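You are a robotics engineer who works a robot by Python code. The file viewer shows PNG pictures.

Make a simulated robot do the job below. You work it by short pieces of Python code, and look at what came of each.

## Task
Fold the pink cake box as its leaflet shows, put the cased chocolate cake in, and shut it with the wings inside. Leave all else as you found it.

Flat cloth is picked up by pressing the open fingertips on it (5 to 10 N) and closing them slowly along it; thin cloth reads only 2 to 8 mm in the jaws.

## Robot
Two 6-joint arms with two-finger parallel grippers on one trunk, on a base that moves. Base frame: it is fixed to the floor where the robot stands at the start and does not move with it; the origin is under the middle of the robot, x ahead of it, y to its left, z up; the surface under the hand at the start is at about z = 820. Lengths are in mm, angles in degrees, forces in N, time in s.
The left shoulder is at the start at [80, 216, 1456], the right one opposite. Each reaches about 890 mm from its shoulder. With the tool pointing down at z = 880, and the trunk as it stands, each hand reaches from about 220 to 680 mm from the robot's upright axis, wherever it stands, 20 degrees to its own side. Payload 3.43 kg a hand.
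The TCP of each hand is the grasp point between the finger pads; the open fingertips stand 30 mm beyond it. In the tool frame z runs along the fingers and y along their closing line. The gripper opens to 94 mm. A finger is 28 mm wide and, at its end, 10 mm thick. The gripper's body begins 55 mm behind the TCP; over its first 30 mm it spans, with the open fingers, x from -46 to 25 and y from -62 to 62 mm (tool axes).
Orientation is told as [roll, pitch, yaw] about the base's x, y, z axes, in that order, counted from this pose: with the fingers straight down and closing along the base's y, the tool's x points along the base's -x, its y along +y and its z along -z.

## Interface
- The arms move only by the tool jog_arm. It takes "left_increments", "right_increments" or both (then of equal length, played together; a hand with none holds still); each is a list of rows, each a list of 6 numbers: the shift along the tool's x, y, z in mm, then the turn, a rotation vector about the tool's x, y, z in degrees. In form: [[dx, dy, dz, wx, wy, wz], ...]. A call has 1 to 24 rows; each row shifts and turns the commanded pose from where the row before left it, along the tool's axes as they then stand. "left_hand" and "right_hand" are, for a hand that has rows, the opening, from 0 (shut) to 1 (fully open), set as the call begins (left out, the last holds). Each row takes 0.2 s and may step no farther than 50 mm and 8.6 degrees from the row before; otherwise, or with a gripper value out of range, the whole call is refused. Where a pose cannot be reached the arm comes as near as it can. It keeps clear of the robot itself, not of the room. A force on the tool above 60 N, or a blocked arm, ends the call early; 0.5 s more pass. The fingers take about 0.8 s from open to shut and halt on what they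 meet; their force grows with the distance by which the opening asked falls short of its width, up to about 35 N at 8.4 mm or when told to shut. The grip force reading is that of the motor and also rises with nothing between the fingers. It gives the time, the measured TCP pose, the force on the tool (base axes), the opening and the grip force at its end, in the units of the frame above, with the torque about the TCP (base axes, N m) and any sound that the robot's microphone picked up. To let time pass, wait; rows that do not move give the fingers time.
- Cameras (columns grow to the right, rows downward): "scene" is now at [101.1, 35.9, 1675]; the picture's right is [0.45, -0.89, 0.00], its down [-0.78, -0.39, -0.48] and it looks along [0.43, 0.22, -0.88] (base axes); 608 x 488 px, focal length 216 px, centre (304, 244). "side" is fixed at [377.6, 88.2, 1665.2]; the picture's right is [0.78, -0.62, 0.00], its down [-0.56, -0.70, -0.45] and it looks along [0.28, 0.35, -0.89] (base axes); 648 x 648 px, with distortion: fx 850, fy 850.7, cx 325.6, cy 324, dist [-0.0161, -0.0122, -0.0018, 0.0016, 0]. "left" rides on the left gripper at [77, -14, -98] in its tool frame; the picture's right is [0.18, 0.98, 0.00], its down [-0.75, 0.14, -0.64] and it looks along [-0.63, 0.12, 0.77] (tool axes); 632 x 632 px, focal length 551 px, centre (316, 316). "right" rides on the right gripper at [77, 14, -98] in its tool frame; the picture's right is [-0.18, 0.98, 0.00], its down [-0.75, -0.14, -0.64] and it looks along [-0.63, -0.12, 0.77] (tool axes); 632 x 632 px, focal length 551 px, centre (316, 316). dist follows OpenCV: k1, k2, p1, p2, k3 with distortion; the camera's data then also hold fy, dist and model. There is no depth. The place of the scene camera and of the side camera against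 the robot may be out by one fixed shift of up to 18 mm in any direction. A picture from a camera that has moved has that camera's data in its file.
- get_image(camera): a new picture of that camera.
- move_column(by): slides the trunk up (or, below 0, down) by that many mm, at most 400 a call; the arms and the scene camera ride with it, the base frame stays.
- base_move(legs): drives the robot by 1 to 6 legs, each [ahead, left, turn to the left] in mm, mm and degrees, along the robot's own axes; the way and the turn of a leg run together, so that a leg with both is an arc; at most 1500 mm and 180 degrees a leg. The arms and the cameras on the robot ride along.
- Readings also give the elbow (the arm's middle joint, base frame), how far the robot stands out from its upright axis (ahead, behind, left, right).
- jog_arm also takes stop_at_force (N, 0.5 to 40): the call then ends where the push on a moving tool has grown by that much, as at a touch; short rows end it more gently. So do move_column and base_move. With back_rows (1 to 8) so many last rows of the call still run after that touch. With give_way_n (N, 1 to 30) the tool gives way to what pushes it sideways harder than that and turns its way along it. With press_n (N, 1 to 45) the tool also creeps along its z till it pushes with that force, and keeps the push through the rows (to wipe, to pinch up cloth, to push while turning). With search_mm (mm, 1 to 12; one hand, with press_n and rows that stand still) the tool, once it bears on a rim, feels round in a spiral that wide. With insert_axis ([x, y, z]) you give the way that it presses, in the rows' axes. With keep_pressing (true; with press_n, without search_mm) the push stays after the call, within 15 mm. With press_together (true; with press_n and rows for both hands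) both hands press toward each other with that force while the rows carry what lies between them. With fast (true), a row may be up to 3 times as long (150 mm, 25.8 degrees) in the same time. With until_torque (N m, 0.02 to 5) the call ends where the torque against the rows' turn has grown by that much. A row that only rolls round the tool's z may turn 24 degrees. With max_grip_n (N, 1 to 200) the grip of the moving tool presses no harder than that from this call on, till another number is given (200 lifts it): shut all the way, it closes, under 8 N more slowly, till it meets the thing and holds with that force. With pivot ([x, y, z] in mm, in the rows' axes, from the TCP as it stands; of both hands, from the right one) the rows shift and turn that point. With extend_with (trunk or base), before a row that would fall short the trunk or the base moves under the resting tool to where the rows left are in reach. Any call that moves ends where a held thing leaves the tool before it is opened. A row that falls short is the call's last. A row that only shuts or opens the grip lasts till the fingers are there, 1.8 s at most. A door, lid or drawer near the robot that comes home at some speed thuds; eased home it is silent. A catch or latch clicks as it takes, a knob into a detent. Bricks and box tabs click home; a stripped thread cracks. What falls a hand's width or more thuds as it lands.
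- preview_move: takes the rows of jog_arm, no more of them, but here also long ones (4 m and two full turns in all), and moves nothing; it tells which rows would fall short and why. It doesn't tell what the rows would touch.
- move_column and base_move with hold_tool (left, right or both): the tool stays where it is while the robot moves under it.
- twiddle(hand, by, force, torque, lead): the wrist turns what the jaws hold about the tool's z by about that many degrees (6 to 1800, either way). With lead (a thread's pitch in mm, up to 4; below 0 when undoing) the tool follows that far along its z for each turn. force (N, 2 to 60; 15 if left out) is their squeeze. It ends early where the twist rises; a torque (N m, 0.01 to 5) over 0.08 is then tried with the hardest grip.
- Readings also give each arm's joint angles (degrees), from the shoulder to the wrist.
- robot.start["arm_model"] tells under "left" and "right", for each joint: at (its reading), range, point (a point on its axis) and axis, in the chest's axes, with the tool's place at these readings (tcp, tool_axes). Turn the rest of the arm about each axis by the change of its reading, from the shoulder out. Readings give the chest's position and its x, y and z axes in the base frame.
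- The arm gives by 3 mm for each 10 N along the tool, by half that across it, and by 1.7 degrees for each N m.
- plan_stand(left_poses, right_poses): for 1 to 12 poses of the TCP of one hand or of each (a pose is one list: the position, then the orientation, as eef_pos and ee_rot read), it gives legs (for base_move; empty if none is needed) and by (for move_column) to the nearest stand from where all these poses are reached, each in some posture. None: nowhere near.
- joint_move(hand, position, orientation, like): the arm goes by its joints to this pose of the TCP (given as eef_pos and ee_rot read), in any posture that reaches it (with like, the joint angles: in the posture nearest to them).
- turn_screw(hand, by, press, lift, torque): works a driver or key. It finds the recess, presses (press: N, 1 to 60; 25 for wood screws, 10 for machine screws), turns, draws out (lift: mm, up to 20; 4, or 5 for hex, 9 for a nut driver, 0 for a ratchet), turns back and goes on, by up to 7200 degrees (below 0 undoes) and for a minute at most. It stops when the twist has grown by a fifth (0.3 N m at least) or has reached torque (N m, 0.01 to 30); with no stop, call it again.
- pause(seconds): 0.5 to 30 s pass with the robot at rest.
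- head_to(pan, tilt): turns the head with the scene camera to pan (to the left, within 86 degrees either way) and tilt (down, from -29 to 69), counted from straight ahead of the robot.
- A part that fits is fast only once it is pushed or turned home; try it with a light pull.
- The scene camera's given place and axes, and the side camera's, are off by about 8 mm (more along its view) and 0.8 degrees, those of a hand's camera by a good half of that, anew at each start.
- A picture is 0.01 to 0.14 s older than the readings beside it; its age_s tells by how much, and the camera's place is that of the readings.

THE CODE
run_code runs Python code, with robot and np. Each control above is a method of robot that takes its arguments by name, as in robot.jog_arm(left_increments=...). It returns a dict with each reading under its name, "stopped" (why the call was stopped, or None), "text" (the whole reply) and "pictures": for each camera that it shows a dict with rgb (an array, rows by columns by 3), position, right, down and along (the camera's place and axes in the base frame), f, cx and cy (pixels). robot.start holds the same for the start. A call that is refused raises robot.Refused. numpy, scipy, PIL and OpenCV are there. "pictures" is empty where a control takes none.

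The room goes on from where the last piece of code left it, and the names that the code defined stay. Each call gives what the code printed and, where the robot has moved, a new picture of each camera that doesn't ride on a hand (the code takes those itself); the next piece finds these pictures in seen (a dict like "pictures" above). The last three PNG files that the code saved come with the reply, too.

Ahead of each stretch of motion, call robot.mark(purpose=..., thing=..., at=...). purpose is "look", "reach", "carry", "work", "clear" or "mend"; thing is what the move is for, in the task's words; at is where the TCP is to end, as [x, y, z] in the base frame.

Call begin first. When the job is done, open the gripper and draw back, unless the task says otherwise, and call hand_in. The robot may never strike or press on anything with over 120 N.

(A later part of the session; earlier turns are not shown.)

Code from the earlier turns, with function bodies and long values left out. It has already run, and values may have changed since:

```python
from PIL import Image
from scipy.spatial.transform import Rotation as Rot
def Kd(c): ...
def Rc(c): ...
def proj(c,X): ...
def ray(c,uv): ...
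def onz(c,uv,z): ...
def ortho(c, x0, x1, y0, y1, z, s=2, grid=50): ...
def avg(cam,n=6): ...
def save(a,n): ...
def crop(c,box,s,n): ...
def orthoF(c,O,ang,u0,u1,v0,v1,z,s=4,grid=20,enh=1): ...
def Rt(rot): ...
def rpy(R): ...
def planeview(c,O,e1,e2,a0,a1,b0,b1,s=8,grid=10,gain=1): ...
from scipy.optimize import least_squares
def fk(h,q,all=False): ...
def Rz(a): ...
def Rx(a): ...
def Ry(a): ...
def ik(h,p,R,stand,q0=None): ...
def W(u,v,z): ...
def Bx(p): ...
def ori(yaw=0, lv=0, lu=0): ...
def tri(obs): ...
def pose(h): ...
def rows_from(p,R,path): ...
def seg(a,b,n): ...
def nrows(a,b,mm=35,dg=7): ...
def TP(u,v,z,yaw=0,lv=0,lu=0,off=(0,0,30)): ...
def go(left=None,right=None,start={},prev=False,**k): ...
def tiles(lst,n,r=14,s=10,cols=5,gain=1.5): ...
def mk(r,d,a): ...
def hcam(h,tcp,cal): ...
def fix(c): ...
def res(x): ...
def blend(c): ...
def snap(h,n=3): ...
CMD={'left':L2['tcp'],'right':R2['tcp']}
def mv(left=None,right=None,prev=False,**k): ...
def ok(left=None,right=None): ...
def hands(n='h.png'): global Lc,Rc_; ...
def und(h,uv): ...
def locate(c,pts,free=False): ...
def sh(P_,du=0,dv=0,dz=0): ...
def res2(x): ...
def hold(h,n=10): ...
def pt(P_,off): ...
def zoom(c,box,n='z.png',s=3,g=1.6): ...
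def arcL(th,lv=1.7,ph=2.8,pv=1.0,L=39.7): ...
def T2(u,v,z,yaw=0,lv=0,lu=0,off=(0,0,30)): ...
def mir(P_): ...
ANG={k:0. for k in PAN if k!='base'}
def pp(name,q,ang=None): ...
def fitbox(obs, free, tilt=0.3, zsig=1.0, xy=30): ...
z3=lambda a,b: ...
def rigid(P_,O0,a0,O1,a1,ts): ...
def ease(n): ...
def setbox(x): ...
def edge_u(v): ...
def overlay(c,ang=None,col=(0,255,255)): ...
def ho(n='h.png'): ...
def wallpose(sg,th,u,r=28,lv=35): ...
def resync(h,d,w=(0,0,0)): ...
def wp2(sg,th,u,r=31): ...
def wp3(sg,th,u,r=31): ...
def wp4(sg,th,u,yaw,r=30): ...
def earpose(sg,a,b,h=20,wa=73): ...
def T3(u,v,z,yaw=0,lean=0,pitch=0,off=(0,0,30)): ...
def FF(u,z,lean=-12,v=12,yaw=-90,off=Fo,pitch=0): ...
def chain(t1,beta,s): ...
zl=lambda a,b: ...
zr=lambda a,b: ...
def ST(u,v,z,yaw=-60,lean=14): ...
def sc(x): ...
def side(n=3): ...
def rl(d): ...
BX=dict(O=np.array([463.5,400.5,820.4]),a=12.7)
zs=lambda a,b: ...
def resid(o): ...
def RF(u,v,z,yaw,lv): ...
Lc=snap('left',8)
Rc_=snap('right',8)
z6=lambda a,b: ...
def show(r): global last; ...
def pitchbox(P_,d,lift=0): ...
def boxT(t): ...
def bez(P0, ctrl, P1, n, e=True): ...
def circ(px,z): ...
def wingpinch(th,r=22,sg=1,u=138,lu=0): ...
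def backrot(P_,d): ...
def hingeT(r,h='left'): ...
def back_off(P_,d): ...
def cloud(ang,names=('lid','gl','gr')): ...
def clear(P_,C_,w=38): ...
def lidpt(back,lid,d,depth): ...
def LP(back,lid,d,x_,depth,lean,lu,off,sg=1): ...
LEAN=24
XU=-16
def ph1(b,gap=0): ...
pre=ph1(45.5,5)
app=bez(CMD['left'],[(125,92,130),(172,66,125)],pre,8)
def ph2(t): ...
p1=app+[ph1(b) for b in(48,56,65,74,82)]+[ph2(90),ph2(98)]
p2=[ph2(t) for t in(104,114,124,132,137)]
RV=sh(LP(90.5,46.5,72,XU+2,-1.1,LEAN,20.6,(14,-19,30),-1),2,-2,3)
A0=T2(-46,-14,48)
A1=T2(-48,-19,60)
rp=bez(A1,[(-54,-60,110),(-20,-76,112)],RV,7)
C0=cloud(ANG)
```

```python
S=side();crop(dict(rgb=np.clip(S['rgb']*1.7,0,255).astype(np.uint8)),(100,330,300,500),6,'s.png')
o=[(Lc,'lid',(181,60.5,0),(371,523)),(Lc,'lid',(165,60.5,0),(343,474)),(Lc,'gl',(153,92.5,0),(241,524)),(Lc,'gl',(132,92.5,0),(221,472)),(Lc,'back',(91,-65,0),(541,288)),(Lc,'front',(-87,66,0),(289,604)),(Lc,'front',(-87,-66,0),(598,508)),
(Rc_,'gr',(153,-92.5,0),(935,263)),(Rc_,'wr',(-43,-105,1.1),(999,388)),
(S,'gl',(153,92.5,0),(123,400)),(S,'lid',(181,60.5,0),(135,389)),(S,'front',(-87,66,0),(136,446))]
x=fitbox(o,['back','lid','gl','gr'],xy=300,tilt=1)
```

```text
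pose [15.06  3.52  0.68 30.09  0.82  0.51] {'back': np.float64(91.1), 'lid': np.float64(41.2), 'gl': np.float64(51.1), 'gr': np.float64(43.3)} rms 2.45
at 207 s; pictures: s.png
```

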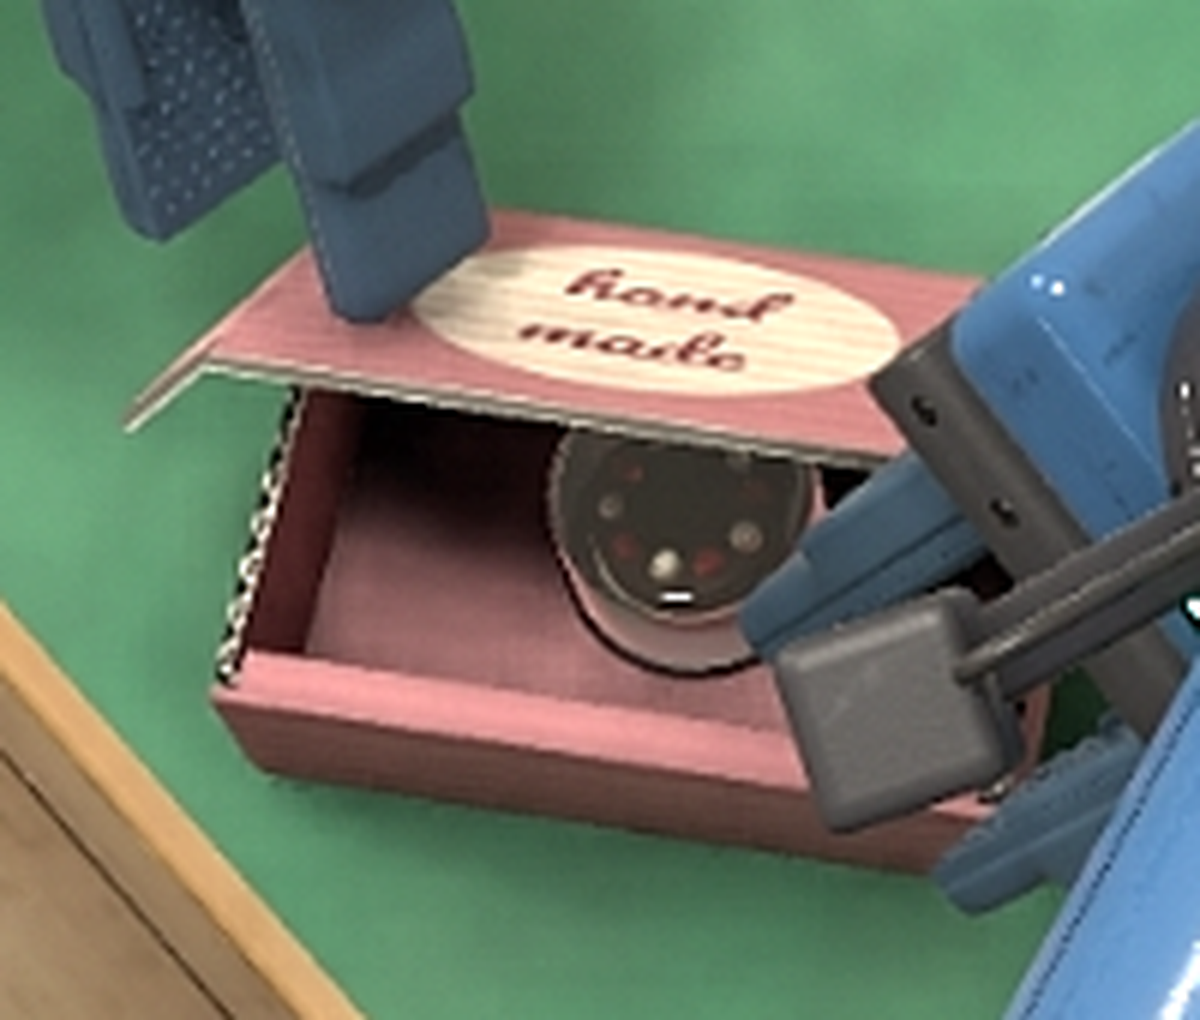

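```python
BX_old=dict(BX)
setbox(x);ANG.update(back=91,lid=41.2,gl=48,gr=42)
resid(o)
def tolid(P_,off,sg=1,back=None,lid=None):
    back=ANG['back'] if back is None else back;lid=ANG['lid'] if lid is None else lid
    q=pt(P_,(off[0],sg*off[1],off[2]));t=np.radians(back+lid);e=q[[0,2]]-lidpt(back,lid,0,0)
    return np.round([e@[np.cos(t),np.sin(t)],sg*q[1]-60,e@[-np.sin(t),np.cos(t)]],1)
UP=(14,-19,30);LO=(14,19,30)
print(tolid(pose('left'),UP),tolid(pose('left'),LO),tolid(CMD['left'],UP))
C0=cloud(ANG);print(clear(pose('left'),C0),clear(pose('right'),C0))
for lu in(20,14,8):
    for lean in(24,38):
        print(lu,lean)
        Lq=LP(90,48,65,XU,-1.1,lean,lu,UP);Rq=LP(90,48,65,XU,-1.1,lean,lu,UP,-1)
        ok(seg(CMD['left'],Lq,4),seg(CMD['right'],Rq,4))
```

```text
{'O': array([481.15189433, 398.38069028, 820.4       ]), 'a': np.float64(41.33741674011973)}
lid (181, 60.5, 0) [ 9. -6.]
lid (165, 60.5, 0) [ 9. -1.]
gl (153, 92.5, 0) [11. -4.]
gl (132, 92.5, 0) [7. 1.]
back (91, -65, 0) [-1.  1.]
front (-87, 66, 0) [ 9. -3.]
front (-87, -66, 0) [ 2. -3.]
gr (153, -92.5, 0) [-2. -0.]
wr (-43, -105, 1.1) [-2.  6.]
gl (153, 92.5, 0) [-5. -0.]
lid (181, 60.5, 0) [-2.  1.]
front (-87, 66, 0) [-3. -0.]
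[ 64.5 -13.9  -1.7] [45.2 18.9 -1.3] [ 66.  -13.8  -1.5]
[ 0.6 11.5 78.7] [31.5 -0.4 58. ]
20 24
PREVIEW every row is in reach
20 38
PREVIEW every row is in reach
14 24
PREVIEW every row is in reach
14 38
PREVIEW every row is in reach
8 24
PREVIEW every row is in reach
8 38
PREVIEW every row is in reach
at 207 s; pictures: scene, side
```

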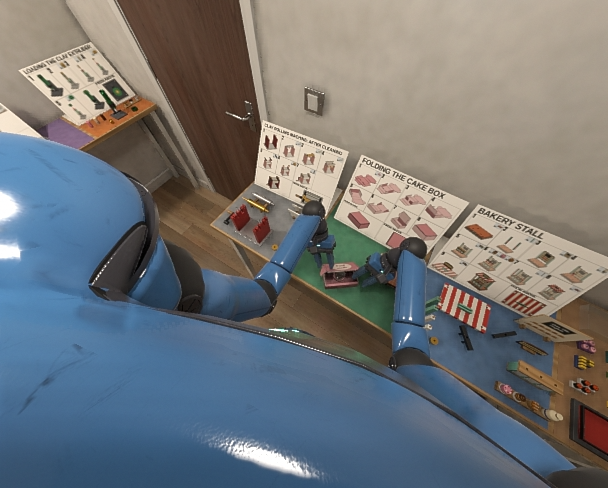

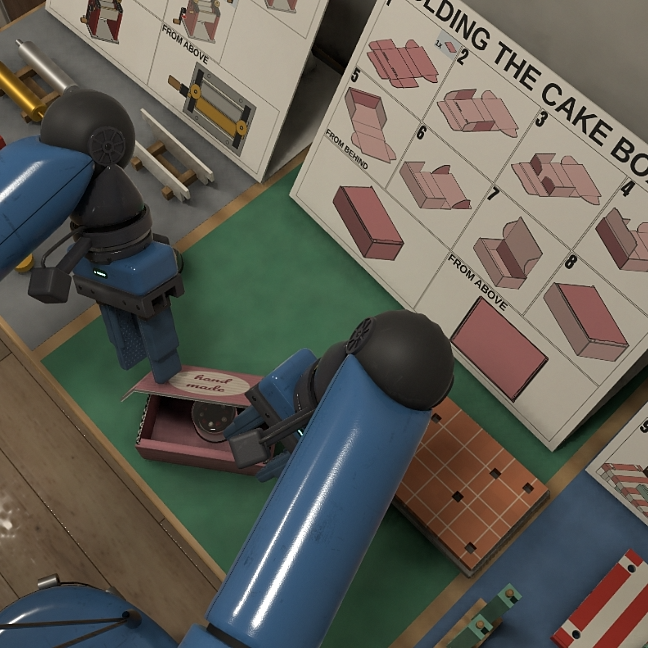

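```python
RV=sh(LP(90.5,46.5,66,XU+2,-1.1,LEAN,19,UP,-1),7,-7,9)
print(pt(CMD['right'],(0,0,30)),pt(RV,(0,0,30)))
resync('right',(-1,0,-1.5))
t0=pt(CMD['right'],(0,0,30))
ctr=[(t0[0]-25,t0[1]-30,125),(-20,-105,135)]
for P_ in bez(CMD['right'],ctr,RV,16): print(pt(P_,(0,0,30)).round(0),clear(P_,C0))
rp=bez(CMD['right'],ctr,RV,8)
L1=LP(90.5,46.5,66,-14.5,-1.3,LEAN,19,UP)
def segoff(A_,B_,ts,off):
    off=np.array(off,float);a=A_[0]+A_[1]@off;b=B_[0]+B_[1]@off;rv=Rot.from_matrix(A_[1].T@B_[1]).as_rotvec();out=[]
    for t in ts:
        R_=A_[1]@Rot.from_rotvec(rv*t).as_matrix();out.append((a+(b-a)*t-R_@off,R_))
    return out
lp=segoff(CMD['left'],L1,[.08,.22,.4,.58,.76,.92,1,1],UP)
for P_,t in zip(lp,[.08,.22,.4,.58,.76,.92,1,1]): print(clear(P_,cloud(dict(ANG,lid=41.2+4.8*t))))
ok(lp,rp)
```

```text
[-43.0762159  -54.64640846  86.9470061 ] [ 14.90855773 -70.3573637   89.14974543]
[-47. -58.  90.] [31.8  0.8 62.8]
[-49. -62.  95.] [33.8  3.6 68.5]
[-50. -67. 100.] [36.   6.2 74.7]
[-51. -71. 106.] [38.4  8.  81.2]
[-50. -76. 111.] [40.4  8.8 87.4]
[-47. -80. 115.] [41.6 10.  92.9]
[-43. -84. 118.] [41.7 11.7 97.4]
[-37. -87. 119.] [ 40.8  13.6 100.6]
[-30. -88. 119.] [ 38.8  15.2 102.2]
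[-23. -88. 118.] [ 36.1  15.2 102.2]
[-15. -87. 115.] [ 33.2  13.5 100.5]
[ -7. -85. 110.] [29.6 10.5 97.5]
[ -0. -82. 105.] [25.1  7.7 93.3]
[  6. -78. 100.] [19.9  7.2 88.5]
[ 11. -74.  94.] [15.1  6.9 83.8]
[ 15. -70.  89.] [12.7  6.1 80. ]
[ 0.6 11.5 78.5]
[ 0.8 12.1 77.9]
[ 0.9 11.3 77. ]
[ 1.   9.9 76. ]
[ 0.9  8.1 74.9]
[ 0.9  6.6 73.9]
[ 0.9  5.6 73.5]
[ 0.9  5.6 73.5]
PREVIEW right hand would fall short: row 3, 4 (row 3: joint 5 at its end (1 is at the shoulder); short by 13.0 mm and 4.0 degrees; another posture of the arm reaches the last pose; with extend_with the robot looks for a place from which the rows are in reach)
at 207 s; pictures: scene, side
```

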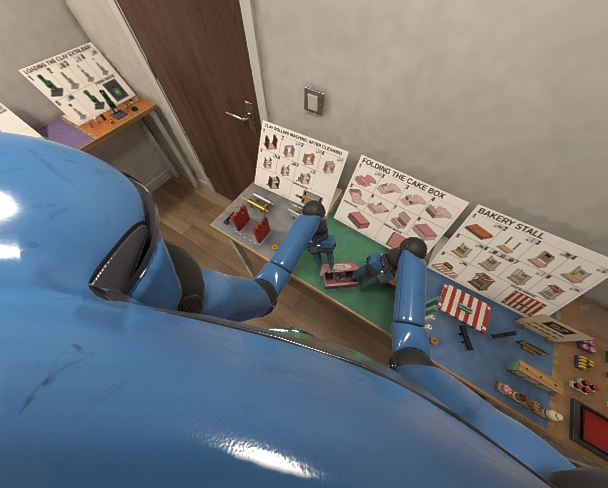

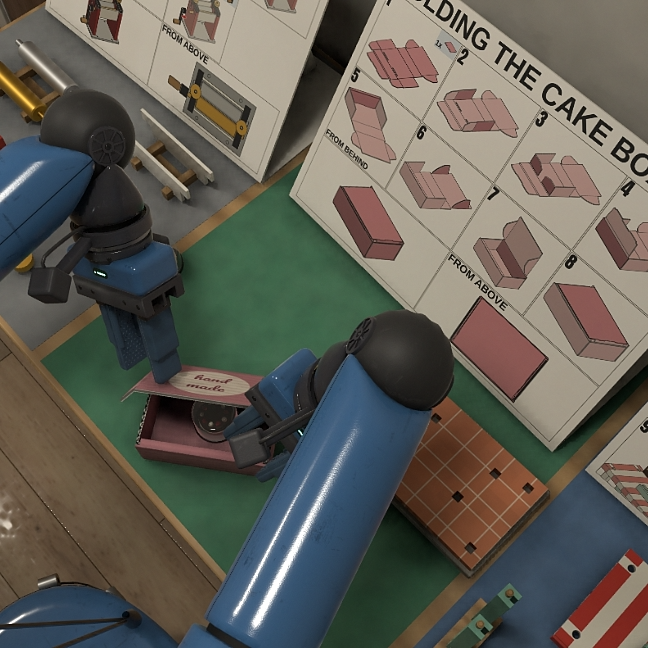

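```python
def tilt(P_,d,off):
    off=np.array(off,float);c_=P_[0]+P_[1]@off;Q=Rot.from_rotvec(Rz(BX['a'])@[0,np.radians(d),0]).as_matrix();return (c_-Q@P_[1]@off,Q@P_[1])
rp=[tilt(P_,-d,(0,19,30)) for P_,d in zip(bez(CMD['right'],ctr,RV,8),[3,6,8,8,6.5,4.5,2,0])]
cl=[clear(P_,C0).min() for P_ in rp];print(cl)
if min(cl)>3 and ok(lp,rp):
    robot.mark(purpose='mend',thing='right wing of the cake box',at=RV[0].tolist())
    r=mv(left=lp,right=rp)
    ANG.update(back=90.5,lid=46.5)
ho()
```

```text
[np.float64(4.300000000000001), np.float64(8.200000000000001), np.float64(11.9), np.float64(15.6), np.float64(15.500000000000002), np.float64(9.700000000000001), np.float64(6.800000000000001), np.float64(6.1)]
PREVIEW every row is in reach
t 210.0 stopped None
   left tip [ 8.2 64.9 78.2] rot [-24.1, 18.9, 41.3] F [ 1.1 -0.3  0.8] T [-0.01 -0.02  0.01] open 38.1 0.1
   right tip [ 16.9 -70.8  88.4] rot [24.1, 19.3, 41.3] F [-0.1  0.1 -0.4] T [ 0.02 -0.01  0.  ] open 37.7 0.1
    left meas-cmd [ 0.1  2.1 -2.1] [-0.1 -0.1 -0. ]
    right meas-cmd [ 2.2 -0.5 -0.9] [ 0.1  0.3 -0.1]
at 210 s; pictures: scene, side, h.png
```

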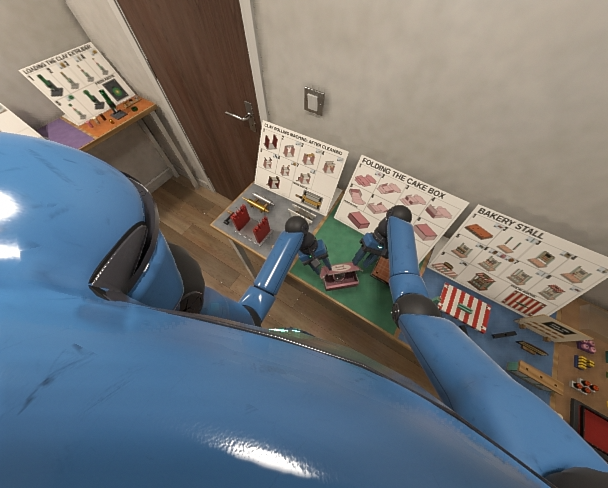

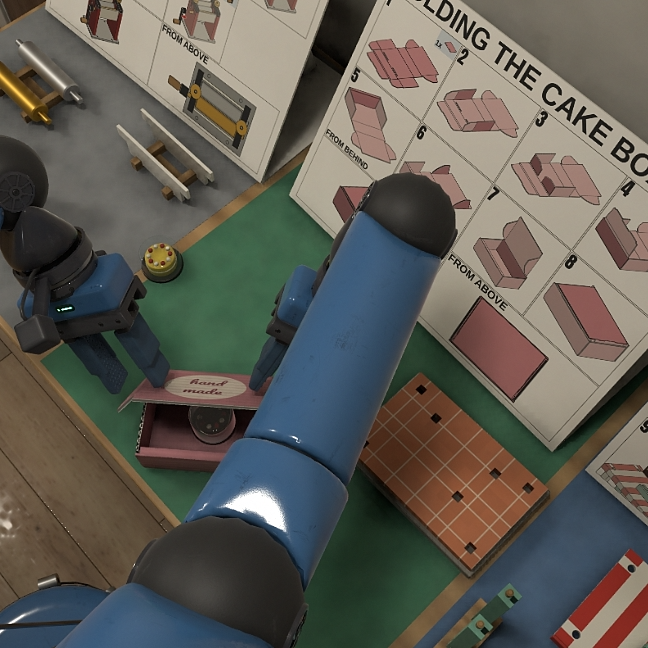

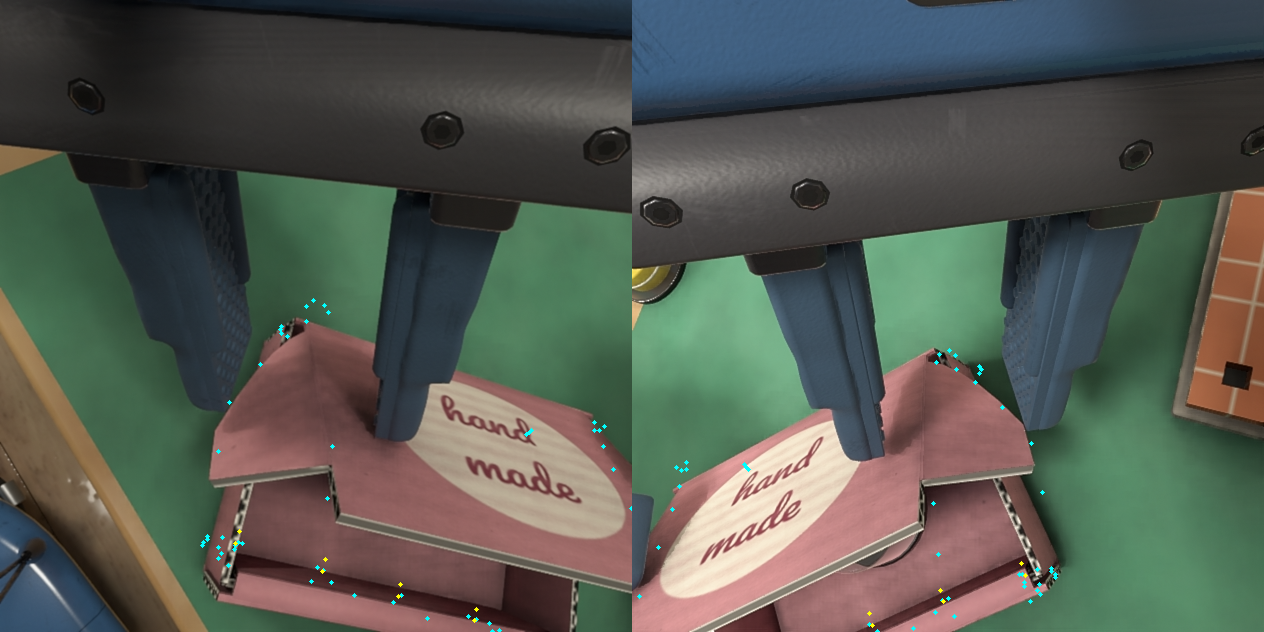

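```python
S=side()
o=[(Lc,'lid',(181,60.5,0),(338,515)),(Lc,'lid',(165,60.5,0),(331,465)),(Lc,'gl',(153,92.5,0),(209,480)),(Lc,'gl',(132,92.5,0),(214,429)),(Lc,'back',(91,-65,0),(591,413)),(Lc,'front',(-87,66,0),(221,601)),(Lc,'wl',(-43,105,1.1),(228,587)),
(Rc_,'gr',(153,-92.5,0),(1033,465)),(Rc_,'lid',(181,-60.5,0),(918,522)),(Rc_,'lid',(165,-60.5,0),(922,481)),(Rc_,'wr',(-43,-105,1.1),(1037,578)),(Rc_,'back',(91,65,0),(675,488)),
(S,'gl',(153,92.5,0),(119,411)),(S,'lid',(181,60.5,0),(133,398)),(S,'front',(-87,66,0),(138,455))]
x=fitbox(o,['back','lid','gl','gr'],xy=300,tilt=.15,zsig=.5)
setbox(x);ANG.update(zip(['back','lid','gl','gr'],x[6:]));resid(o)
for h,sg in(('left',1),('right',-1)): print(h,tolid(pose(h),UP,sg),tolid(pose(h),LO,sg),tolid(CMD[h],UP,sg))
print([W(*q).round(0) for q in[(-47,66,0),(-47,-66,0)]])
ho()
```

```text
pose [-2.98  0.06  0.18  5.21 -0.24  0.43] {'back': np.float64(92.4), 'lid': np.float64(40.4), 'gl': np.float64(47.4), 'gr': np.float64(42.0)} rms 2.8
{'O': array([478.88070563, 396.45746808, 820.4       ]), 'a': np.float64(46.54826723970636)}
lid (181, 60.5, 0) [-2. -6.]
lid (165, 60.5, 0) [-0. -2.]
gl (153, 92.5, 0) [ 1. -3.]
gl (132, 92.5, 0) [-1. -2.]
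back (91, -65, 0) [-6. -1.]
front (-87, 66, 0) [3. 0.]
wl (-43, 105, 1.1) [8. 1.]
gr (153, -92.5, 0) [-5. -2.]
lid (181, -60.5, 0) [-6. -2.]
lid (165, -60.5, 0) [-3.  2.]
wr (-43, -105, 1.1) [-9.  3.]
back (91, 65, 0) [ 4. -1.]
gl (153, 92.5, 0) [-2.  0.]
lid (181, 60.5, 0) [-1.  3.]
front (-87, 66, 0) [-3. -0.]
left [ 58.3 -12.7  -1.7] [48.8 22.3  9.7] [ 60.1 -14.8  -2.8]
right [66.1 -5.9 -8.3] [61.  28.2  7.7] [68.  -6.5 -7.3]
[array([399., 408., 820.]), array([494., 317., 820.])]
at 210 s; pictures: h.png
```

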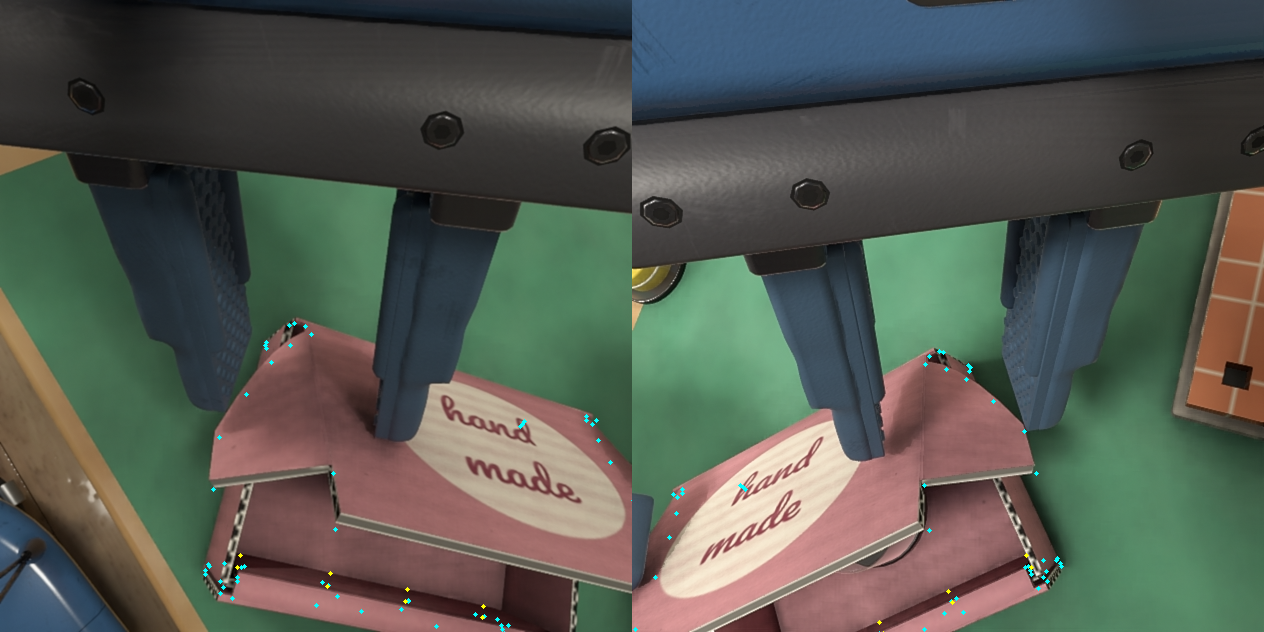

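```python
resync('left',(0.2,1.5,-1.2));resync('right',(1.3,-0.6,-0.7))
ANG.update(wl=90,wr=90)
BK=91.5
def VB(phi,th,gap,sg,lu=19,r_=19.5,d=63,up=0,dx=0):
    t=np.radians(th);x_=r_*np.cos(t)+1.1*np.sin(t);dp=r_*np.sin(t)-1.1*np.cos(t)
    lean=np.degrees(np.arcsin((dp+1.1+gap)/(38*np.cos(np.radians(phi-lu)))))
    return LP(BK,180-BK-phi,d,x_+dx,dp-up,lean,lu,LO,sg)
Ra=VB(47.2,44,0,-1,up=2.5,dx=1)
rp=[seg(CMD['right'],Ra,2)[0],Ra,VB(46,44,0,-1),VB(43,44,0,-1),VB(41,44,0,-1),VB(41,44,0,-1),VB(41,44,0,-1),VB(41,46,0,-1)]
La=VB(41,47,0,1,up=2,dx=1)
lp=[CMD['left']]*4+seg(CMD['left'],La,3)+[VB(41,49,0,1)]
for a,b,ph in zip(lp,rp,[47.2,47.2,46,43,41,41,41,41]):
    C_=cloud(dict(ANG,back=BK,lid=180-BK-ph));print(clear(a,C_),clear(b,C_))
fut=[(VB(41,t,1.5,1),VB(41,t,1.5,-1)) for t in(60,75,92)]+[(VB(p_,92,1.5,1,lu=l_),VB(p_,92,1.5,-1,lu=l_)) for p_,l_ in((32,10),(21,0))]
good=ok(lp+[f[0] for f in fut],rp+[f[1] for f in fut])
```

```text
[ 0.5  8.5 72.1] [ 6.6  4.3 76.4]
[ 0.5  8.5 72.1] [ 2.2  2.7 73.3]
[ 1.8  9.1 73.9] [-0.4  0.7 71.1]
[ 4.9 10.9 78.2] [-0.4  0.4 71.8]
[ 5.3  8.9 78.6] [-0.4  0.2 72.3]
[ 3.9  5.6 76.2] [-0.4  0.2 72.3]
[ 2.1  2.6 74.1] [-0.4  0.2 72.3]
[ 0.6 -0.1 71.6] [-1.   0.2 72.1]
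PREVIEW every row is in reach
at 210 s; pictures: scene, side
```

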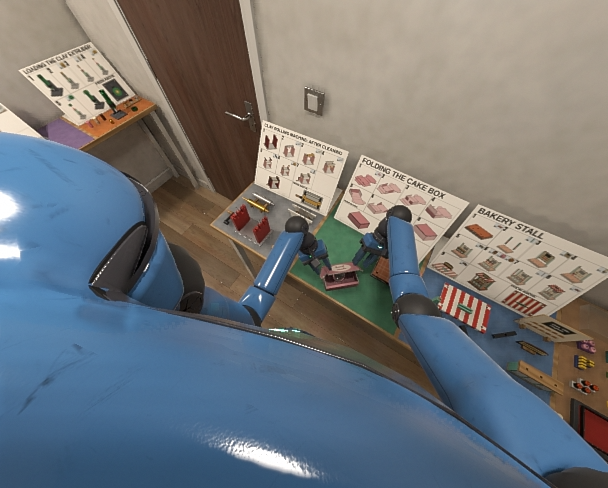

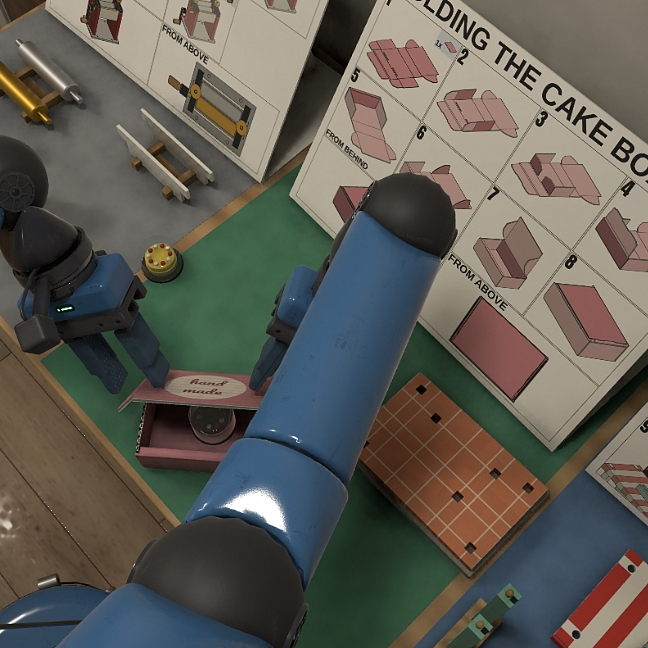

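```python
lp+= [VB(41,56,0,1),VB(41,64,0.5,1)];rp+=[VB(41,55,0,-1,dx=-.5),VB(41,64,0.5,-1,dx=-.8)]
robot.mark(purpose='work',thing='wings of the cake box',at=VB(41,92,1.5,-1)[0].tolist())
r=mv(left=lp,right=rp)
ANG.update(back=BK,lid=180-BK-41,gl=62,gr=62)
ho()
```

```text
t 212.6 stopped None
   left tip [ 2.1 53.9 79.7] rot [-31.8, 18.9, 46.7] F [ 0.5  1.3 -0.6] T [ 0.06 -0.   -0.04] open 38.2 0.6
   right tip [  1.1 -53.2  79.7] rot [31.7, 19.0, 46.6] F [-1.2 -2.1  0. ] T [-0.06 -0.01  0.04] open 37.9 0.3
    left meas-cmd [0.4 0.4 0.1] [ 0.1 -0.1  0.1]
    right meas-cmd [-0.6 -0.4  0.1] [-0.2 -0.   0.1]
at 213 s; pictures: scene, side, h.png
```

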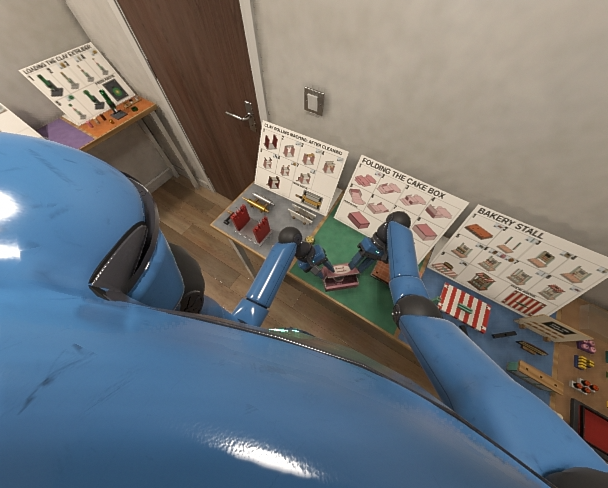

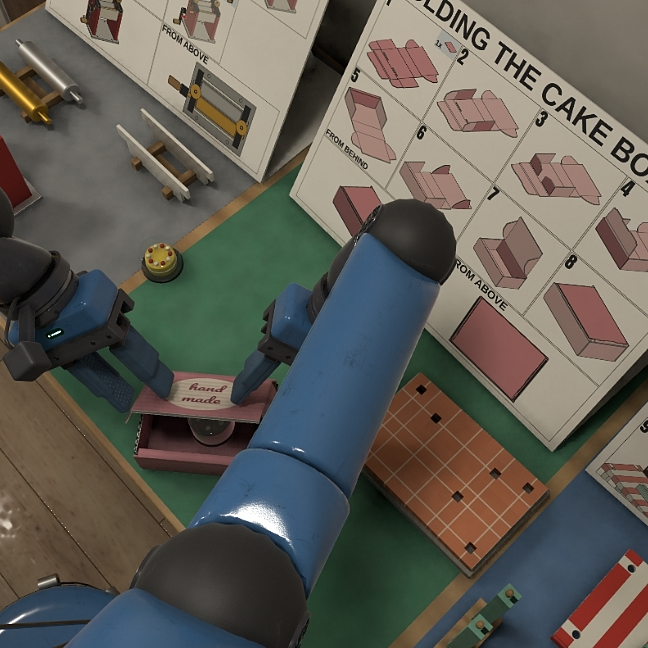

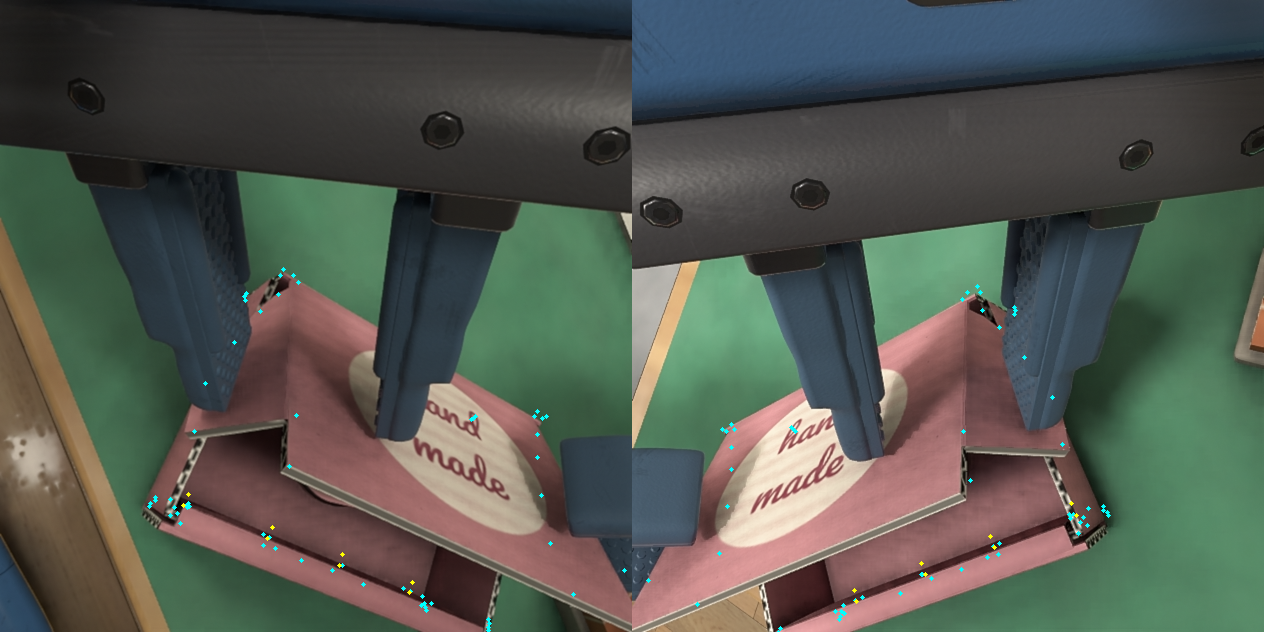

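```python
def fit2(obs,free):
    def f(x):
        ang=dict(ANG);ang.update(zip(free,x[12:]));Rb=Rz(x[3])@Rx(x[4])@Ry(x[5]);o_=[]
        for c,n,q,uv in obs:
            d=x[6:9] if c.get('hand')=='left' else x[9:12] if c.get('hand')=='right' else 0
            X=W(*(x[:3]+Rb@pp(n,q,ang)-d))
            o_+=list(proj(fix(c),X)-und(c['hand'],uv)) if 'hand' in c else list(proj(c,X)-uv)
        return np.r_[np.array(o_)/1.5,x[4:6]/.7,x[2]/.7,x[6:12]/1.0]
    s=least_squares(f,np.r_[np.zeros(12),[ANG[k] for k in free]]);print('pose',s.x[:6].round(2),'hands',s.x[6:12].round(1),dict(zip(free,s.x[12:].round(1).tolist())),'rms',np.sqrt(np.mean(s.fun**2)).round(2));return s.x
o=[(Lc,'lid',(181,60.5,0),(284,466)),(Lc,'lid',(165,60.5,0),(287,418)),(Lc,'gl',(153,92.5,0),(187,433)),(Lc,'back',(91,-65,0),(534,417)),(Lc,'front',(-87,66,0),(160,530)),(Lc,'wl',(-43,105,1.1),(170,518)),
(Rc_,'gr',(153,-92.5,0),(1068,451)),(Rc_,'lid',(181,-60.5,0),(961,492)),(Rc_,'lid',(165,-60.5,0),(964,446)),(Rc_,'wr',(-43,-105,1.1),(1079,535)),(Rc_,'back',(91,65,0),(722,429)),(Rc_,'front',(-87,-66,0),(1087,549))]
x=fit2(o,['back','lid','gl','gr','wl','wr'])
setbox(x);ANG.update(zip(['back','lid','gl','gr'],x[12:]))
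for h,sg in(('left',1),('right',-1)): print(h,tolid(pose(h),UP,sg),tolid(pose(h),LO,sg),tolid(CMD[h],LO,sg))
```

```text
pose [-3.71  2.03 -0.98 -0.63  0.37  0.91] hands [-0.1  1.2  1.8  0.1 -1.2  0.2] {'back': 90.8, 'lid': 49.2, 'gl': 65.1, 'gr': 58.7, 'wl': 91.6, 'wr': 89.7} rms 1.03
{'O': array([474.85313509, 395.15875377, 820.4       ]), 'a': np.float64(45.92281081351768)}
left [ 68.  -24.4  -4.9] [61.2  7.8 14. ] [61.4  7.4 14.4]
right [ 68.2 -20.9  -4.7] [60.8 11.5 13.6] [60.2 10.9 13.4]
at 213 s; pictures: none, as the robot has not moved
```

```python
BK=90.8
def HB(phi,sg,d,x_,dp,lean,lu): return LP(BK,180-BK-phi,d,x_,dp,lean,lu,LO,sg)
lp=[HB(40,1,61.4,x_,dp,l,19) for x_,dp,l in[(5,15.2,32.5),(2.2,15.7,33.3),(-0.2,15.8,34)]]
rp=[HB(40,-1,60.4,x_,dp,l,19) for x_,dp,l in[(7.8,14.7,32.5),(4.2,15.5,33.3),(1.0,15.7,34)]]
r=mv(left=lp,right=rp)
ANG.update(gl=90,gr=90)
ho()
zoom(Lc,(120,250,360,560),'a.png',3,1.3);zoom(Rc_,(280,270,520,580),'b.png',3,1.1)
save(np.hstack([np.array(Image.open('a.png')),np.array(Image.open('b.png'))]),'z.png')
import os;os.remove('a.png');os.remove('b.png')
```

```text
t 213.6 stopped None
   left tip [ 4.2 45.1 79. ] rot [-33.8, 18.9, 45.7] F [-1.8  3.9  1.4] T [ 0.11  0.08 -0.08] open 38.6 1.3
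   right tip [  3.6 -46.8  78.7] rot [33.9, 18.9, 45.9] F [ 0.4 -3.3 -0.6] T [-0.08 -0.01  0.1 ] open 38.4 1.6
    left meas-cmd [0.3 0.9 0. ] [ 0.2 -0.1 -0.3]
    right meas-cmd [-1.2 -1.5  0.3] [-0.1 -0.1  0. ]
at 214 s; pictures: scene, side, h.png, z.png
```

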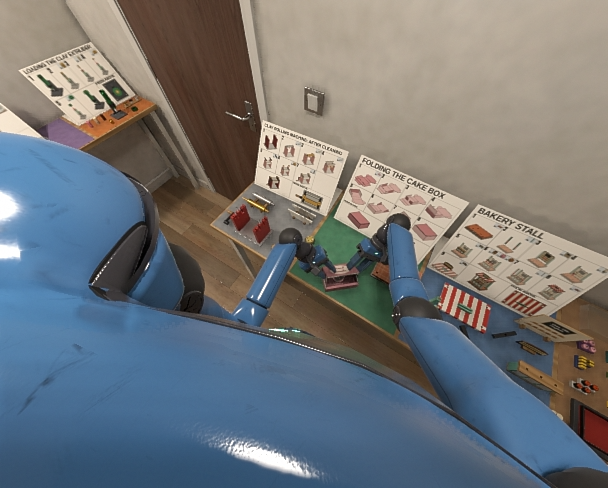

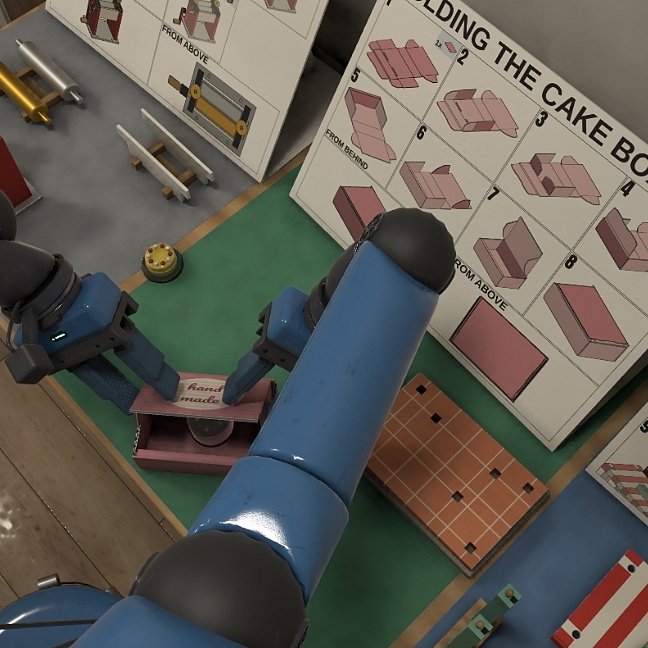

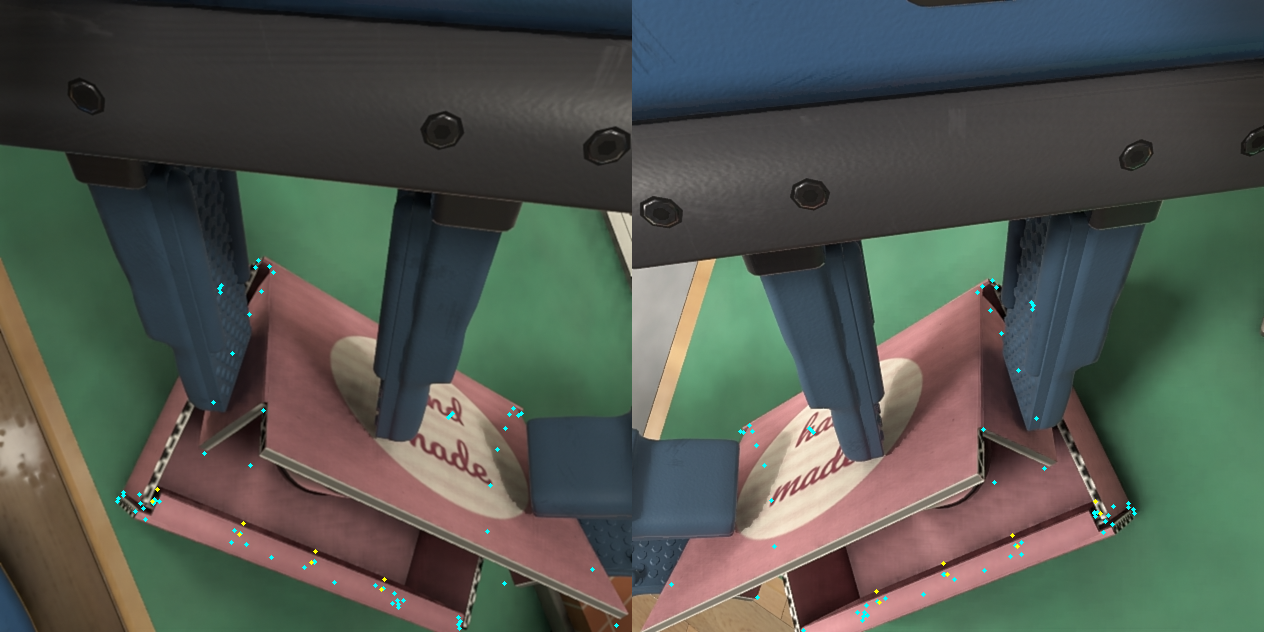

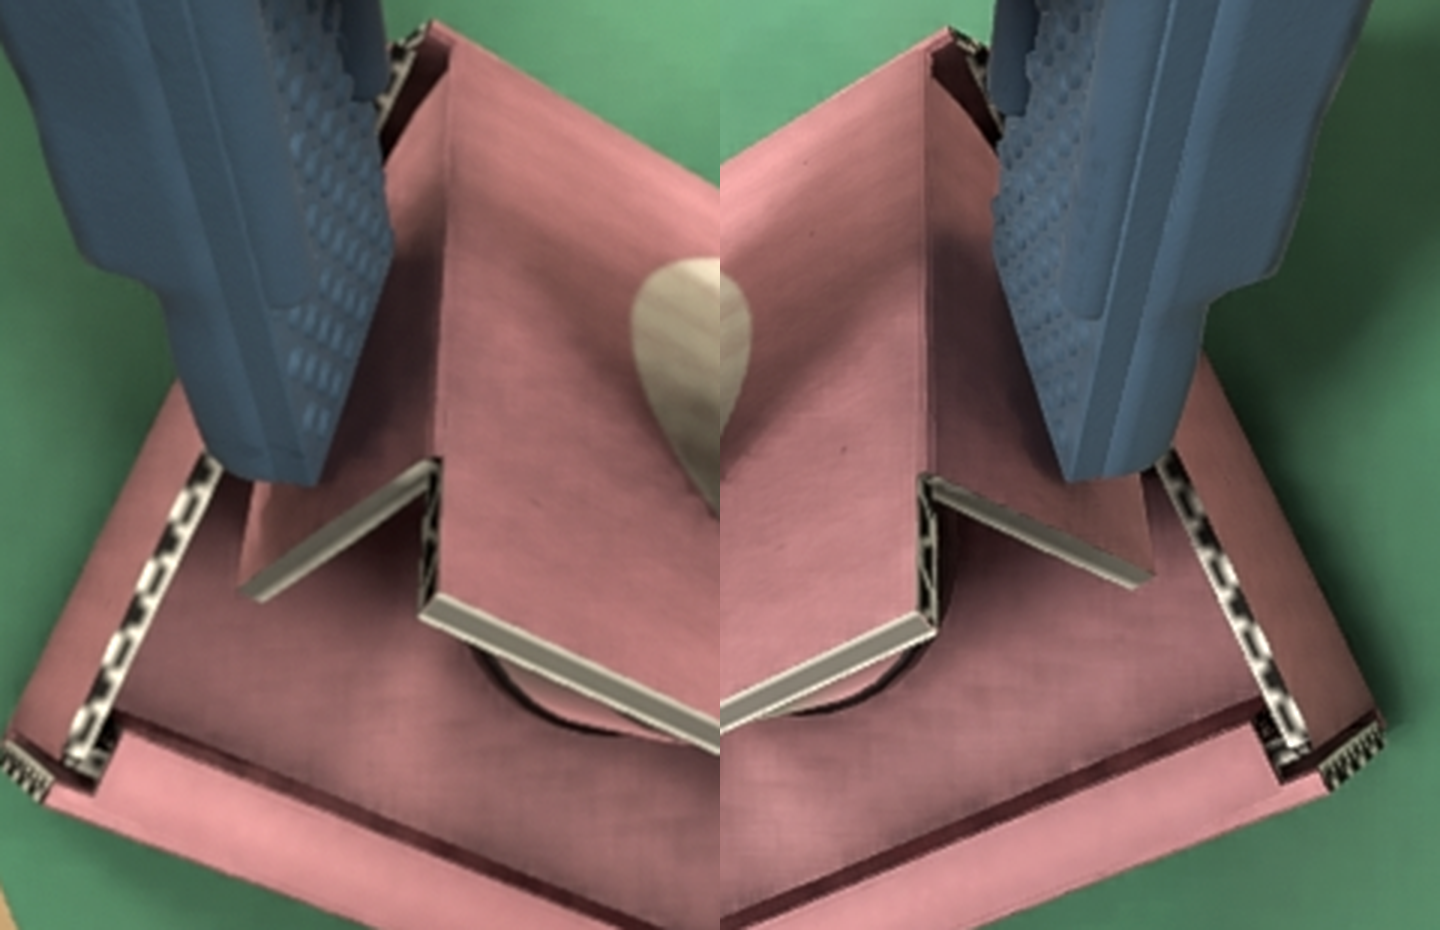

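```python
zl=lambda X,Y:(120+X/3-.33,250+Y/3-.33);zr=lambda X,Y:(912+(X-720)/3-.33,270+Y/3-.33)
o=[(Lc,'lid',(181,60.5,0),zl(437,591)),(Lc,'lid',(181,60.5,2.2),zl(420,615)),(Lc,'lid',(165,60.5,0),zl(441,458)),(Lc,'gl',(153,92.5,0),zl(240,590)),(Lc,'gl',(153,92.5,2.2),zl(261,602)),(Lc,'back',(91,65,0),zl(432,20)),(Lc,'front',(-87,66,0),zl(45,806)),(Lc,'wl',(-43,105,0),zl(62,757)),(Lc,'back',(91,-65,0),(520,408)),(Lc,'lid',(181,-60.5,0),(629,612)),(Lc,'gr',(153,-92.5,2.2),(516,584)),
(Rc_,'lid',(181,-60.5,0),zr(920,609)),(Rc_,'lid',(181,-60.5,2.2),zr(937,630)),(Rc_,'lid',(165,-60.5,0),zr(920,474)),(Rc_,'gr',(153,-92.5,0),zr(1155,576)),(Rc_,'gr',(153,-92.5,2.2),zr(1136,590)),(Rc_,'back',(91,-65,0),zr(948,27)),(Rc_,'front',(-87,-66,0),zr(1331,794)),(Rc_,'wr',(-43,-105,0),zr(1310,747)),(Rc_,'back',(91,65,0),(742,427)),(Rc_,'gl',(153,92.5,2.2),(755,597))]
x=fit2(o,['back','lid','gl','gr','wl','wr'])
a=dict(ANG);a.update(zip(['back','lid','gl','gr','wl','wr'],x[12:]))
for g,w,sg in(('gl','wl',1),('gr','wr',-1)): print([pp(g,(q[0],sg*q[1],0),a).round(1) for q in[(104,75),(116,84),(132,92.5)]],pp(w,(0,sg*105,2.2),a).round(1))
```

```text
pose [ 0.03 -0.24 -0.78 -0.01 -0.29  0.23] hands [-0.6  1.2  0.7  0.6 -1.2  0.9] {'back': 91.1, 'lid': 47.3, 'gl': 89.0, 'gr': 83.7, 'wl': 89.8, 'wr': 90.2} rms 0.82
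[array([25.1, 61.3, 44. ]), array([10.3, 61.5, 45.3]), array([-7.2, 61.6, 49.5])] [ 0.  63.4 40.7]
[array([ 25.2, -62.6,  44.2]), array([ 10.4, -63.6,  45.5]), array([ -7. , -64.5,  49.7])] [  0.  -63.2  40.7]
at 214 s; pictures: none, as the robot has not moved
```

```python
lp=[HB(40,1,61.4,-0.3,15.8,34,19),HB(37,1,61.4,-0.3,15.8,34,16)]
rp=[HB(40,-1,60.4,-1.2,15.7,34,19),HB(37,-1,60.4,-1.3,15.7,34,16)]
r=mv(left=lp,right=rp)
ANG.update(back=91,lid=50.5)
def zz(bl=(120,250,360,560),br=(280,270,520,580)):
    f=lambda c,b,g:np.array(Image.fromarray(np.clip(c['rgb'][::-1,::-1]*g,0,255).astype(np.uint8)).crop(b).resize((720,930),Image.LANCZOS))
    save(np.hstack([f(Lc,bl,1.3),f(Rc_,br,1.1)]),'z.png')
ho();zz()
```

```text
t 214.4 stopped None
   left tip [ 3.1 45.2 77.6] rot [-33.8, 16.1, 46.1] F [-0.2  4.1 -0.3] T [ 0.13  0.03 -0.09] open 38.8 2.2
   right tip [  2.  -45.   78.2] rot [33.7, 16.2, 45.9] F [ 0.5 -4.1 -0.7] T [-0.13 -0.02  0.02] open 38.5 1.9
    left meas-cmd [0.8 1.2 0.8] [0.2 0.1 0.1]
    right meas-cmd [-1.1 -2.   1.9] [-0.3  0.2  0.1]
at 214 s; pictures: scene, side, h.png, z.png
```

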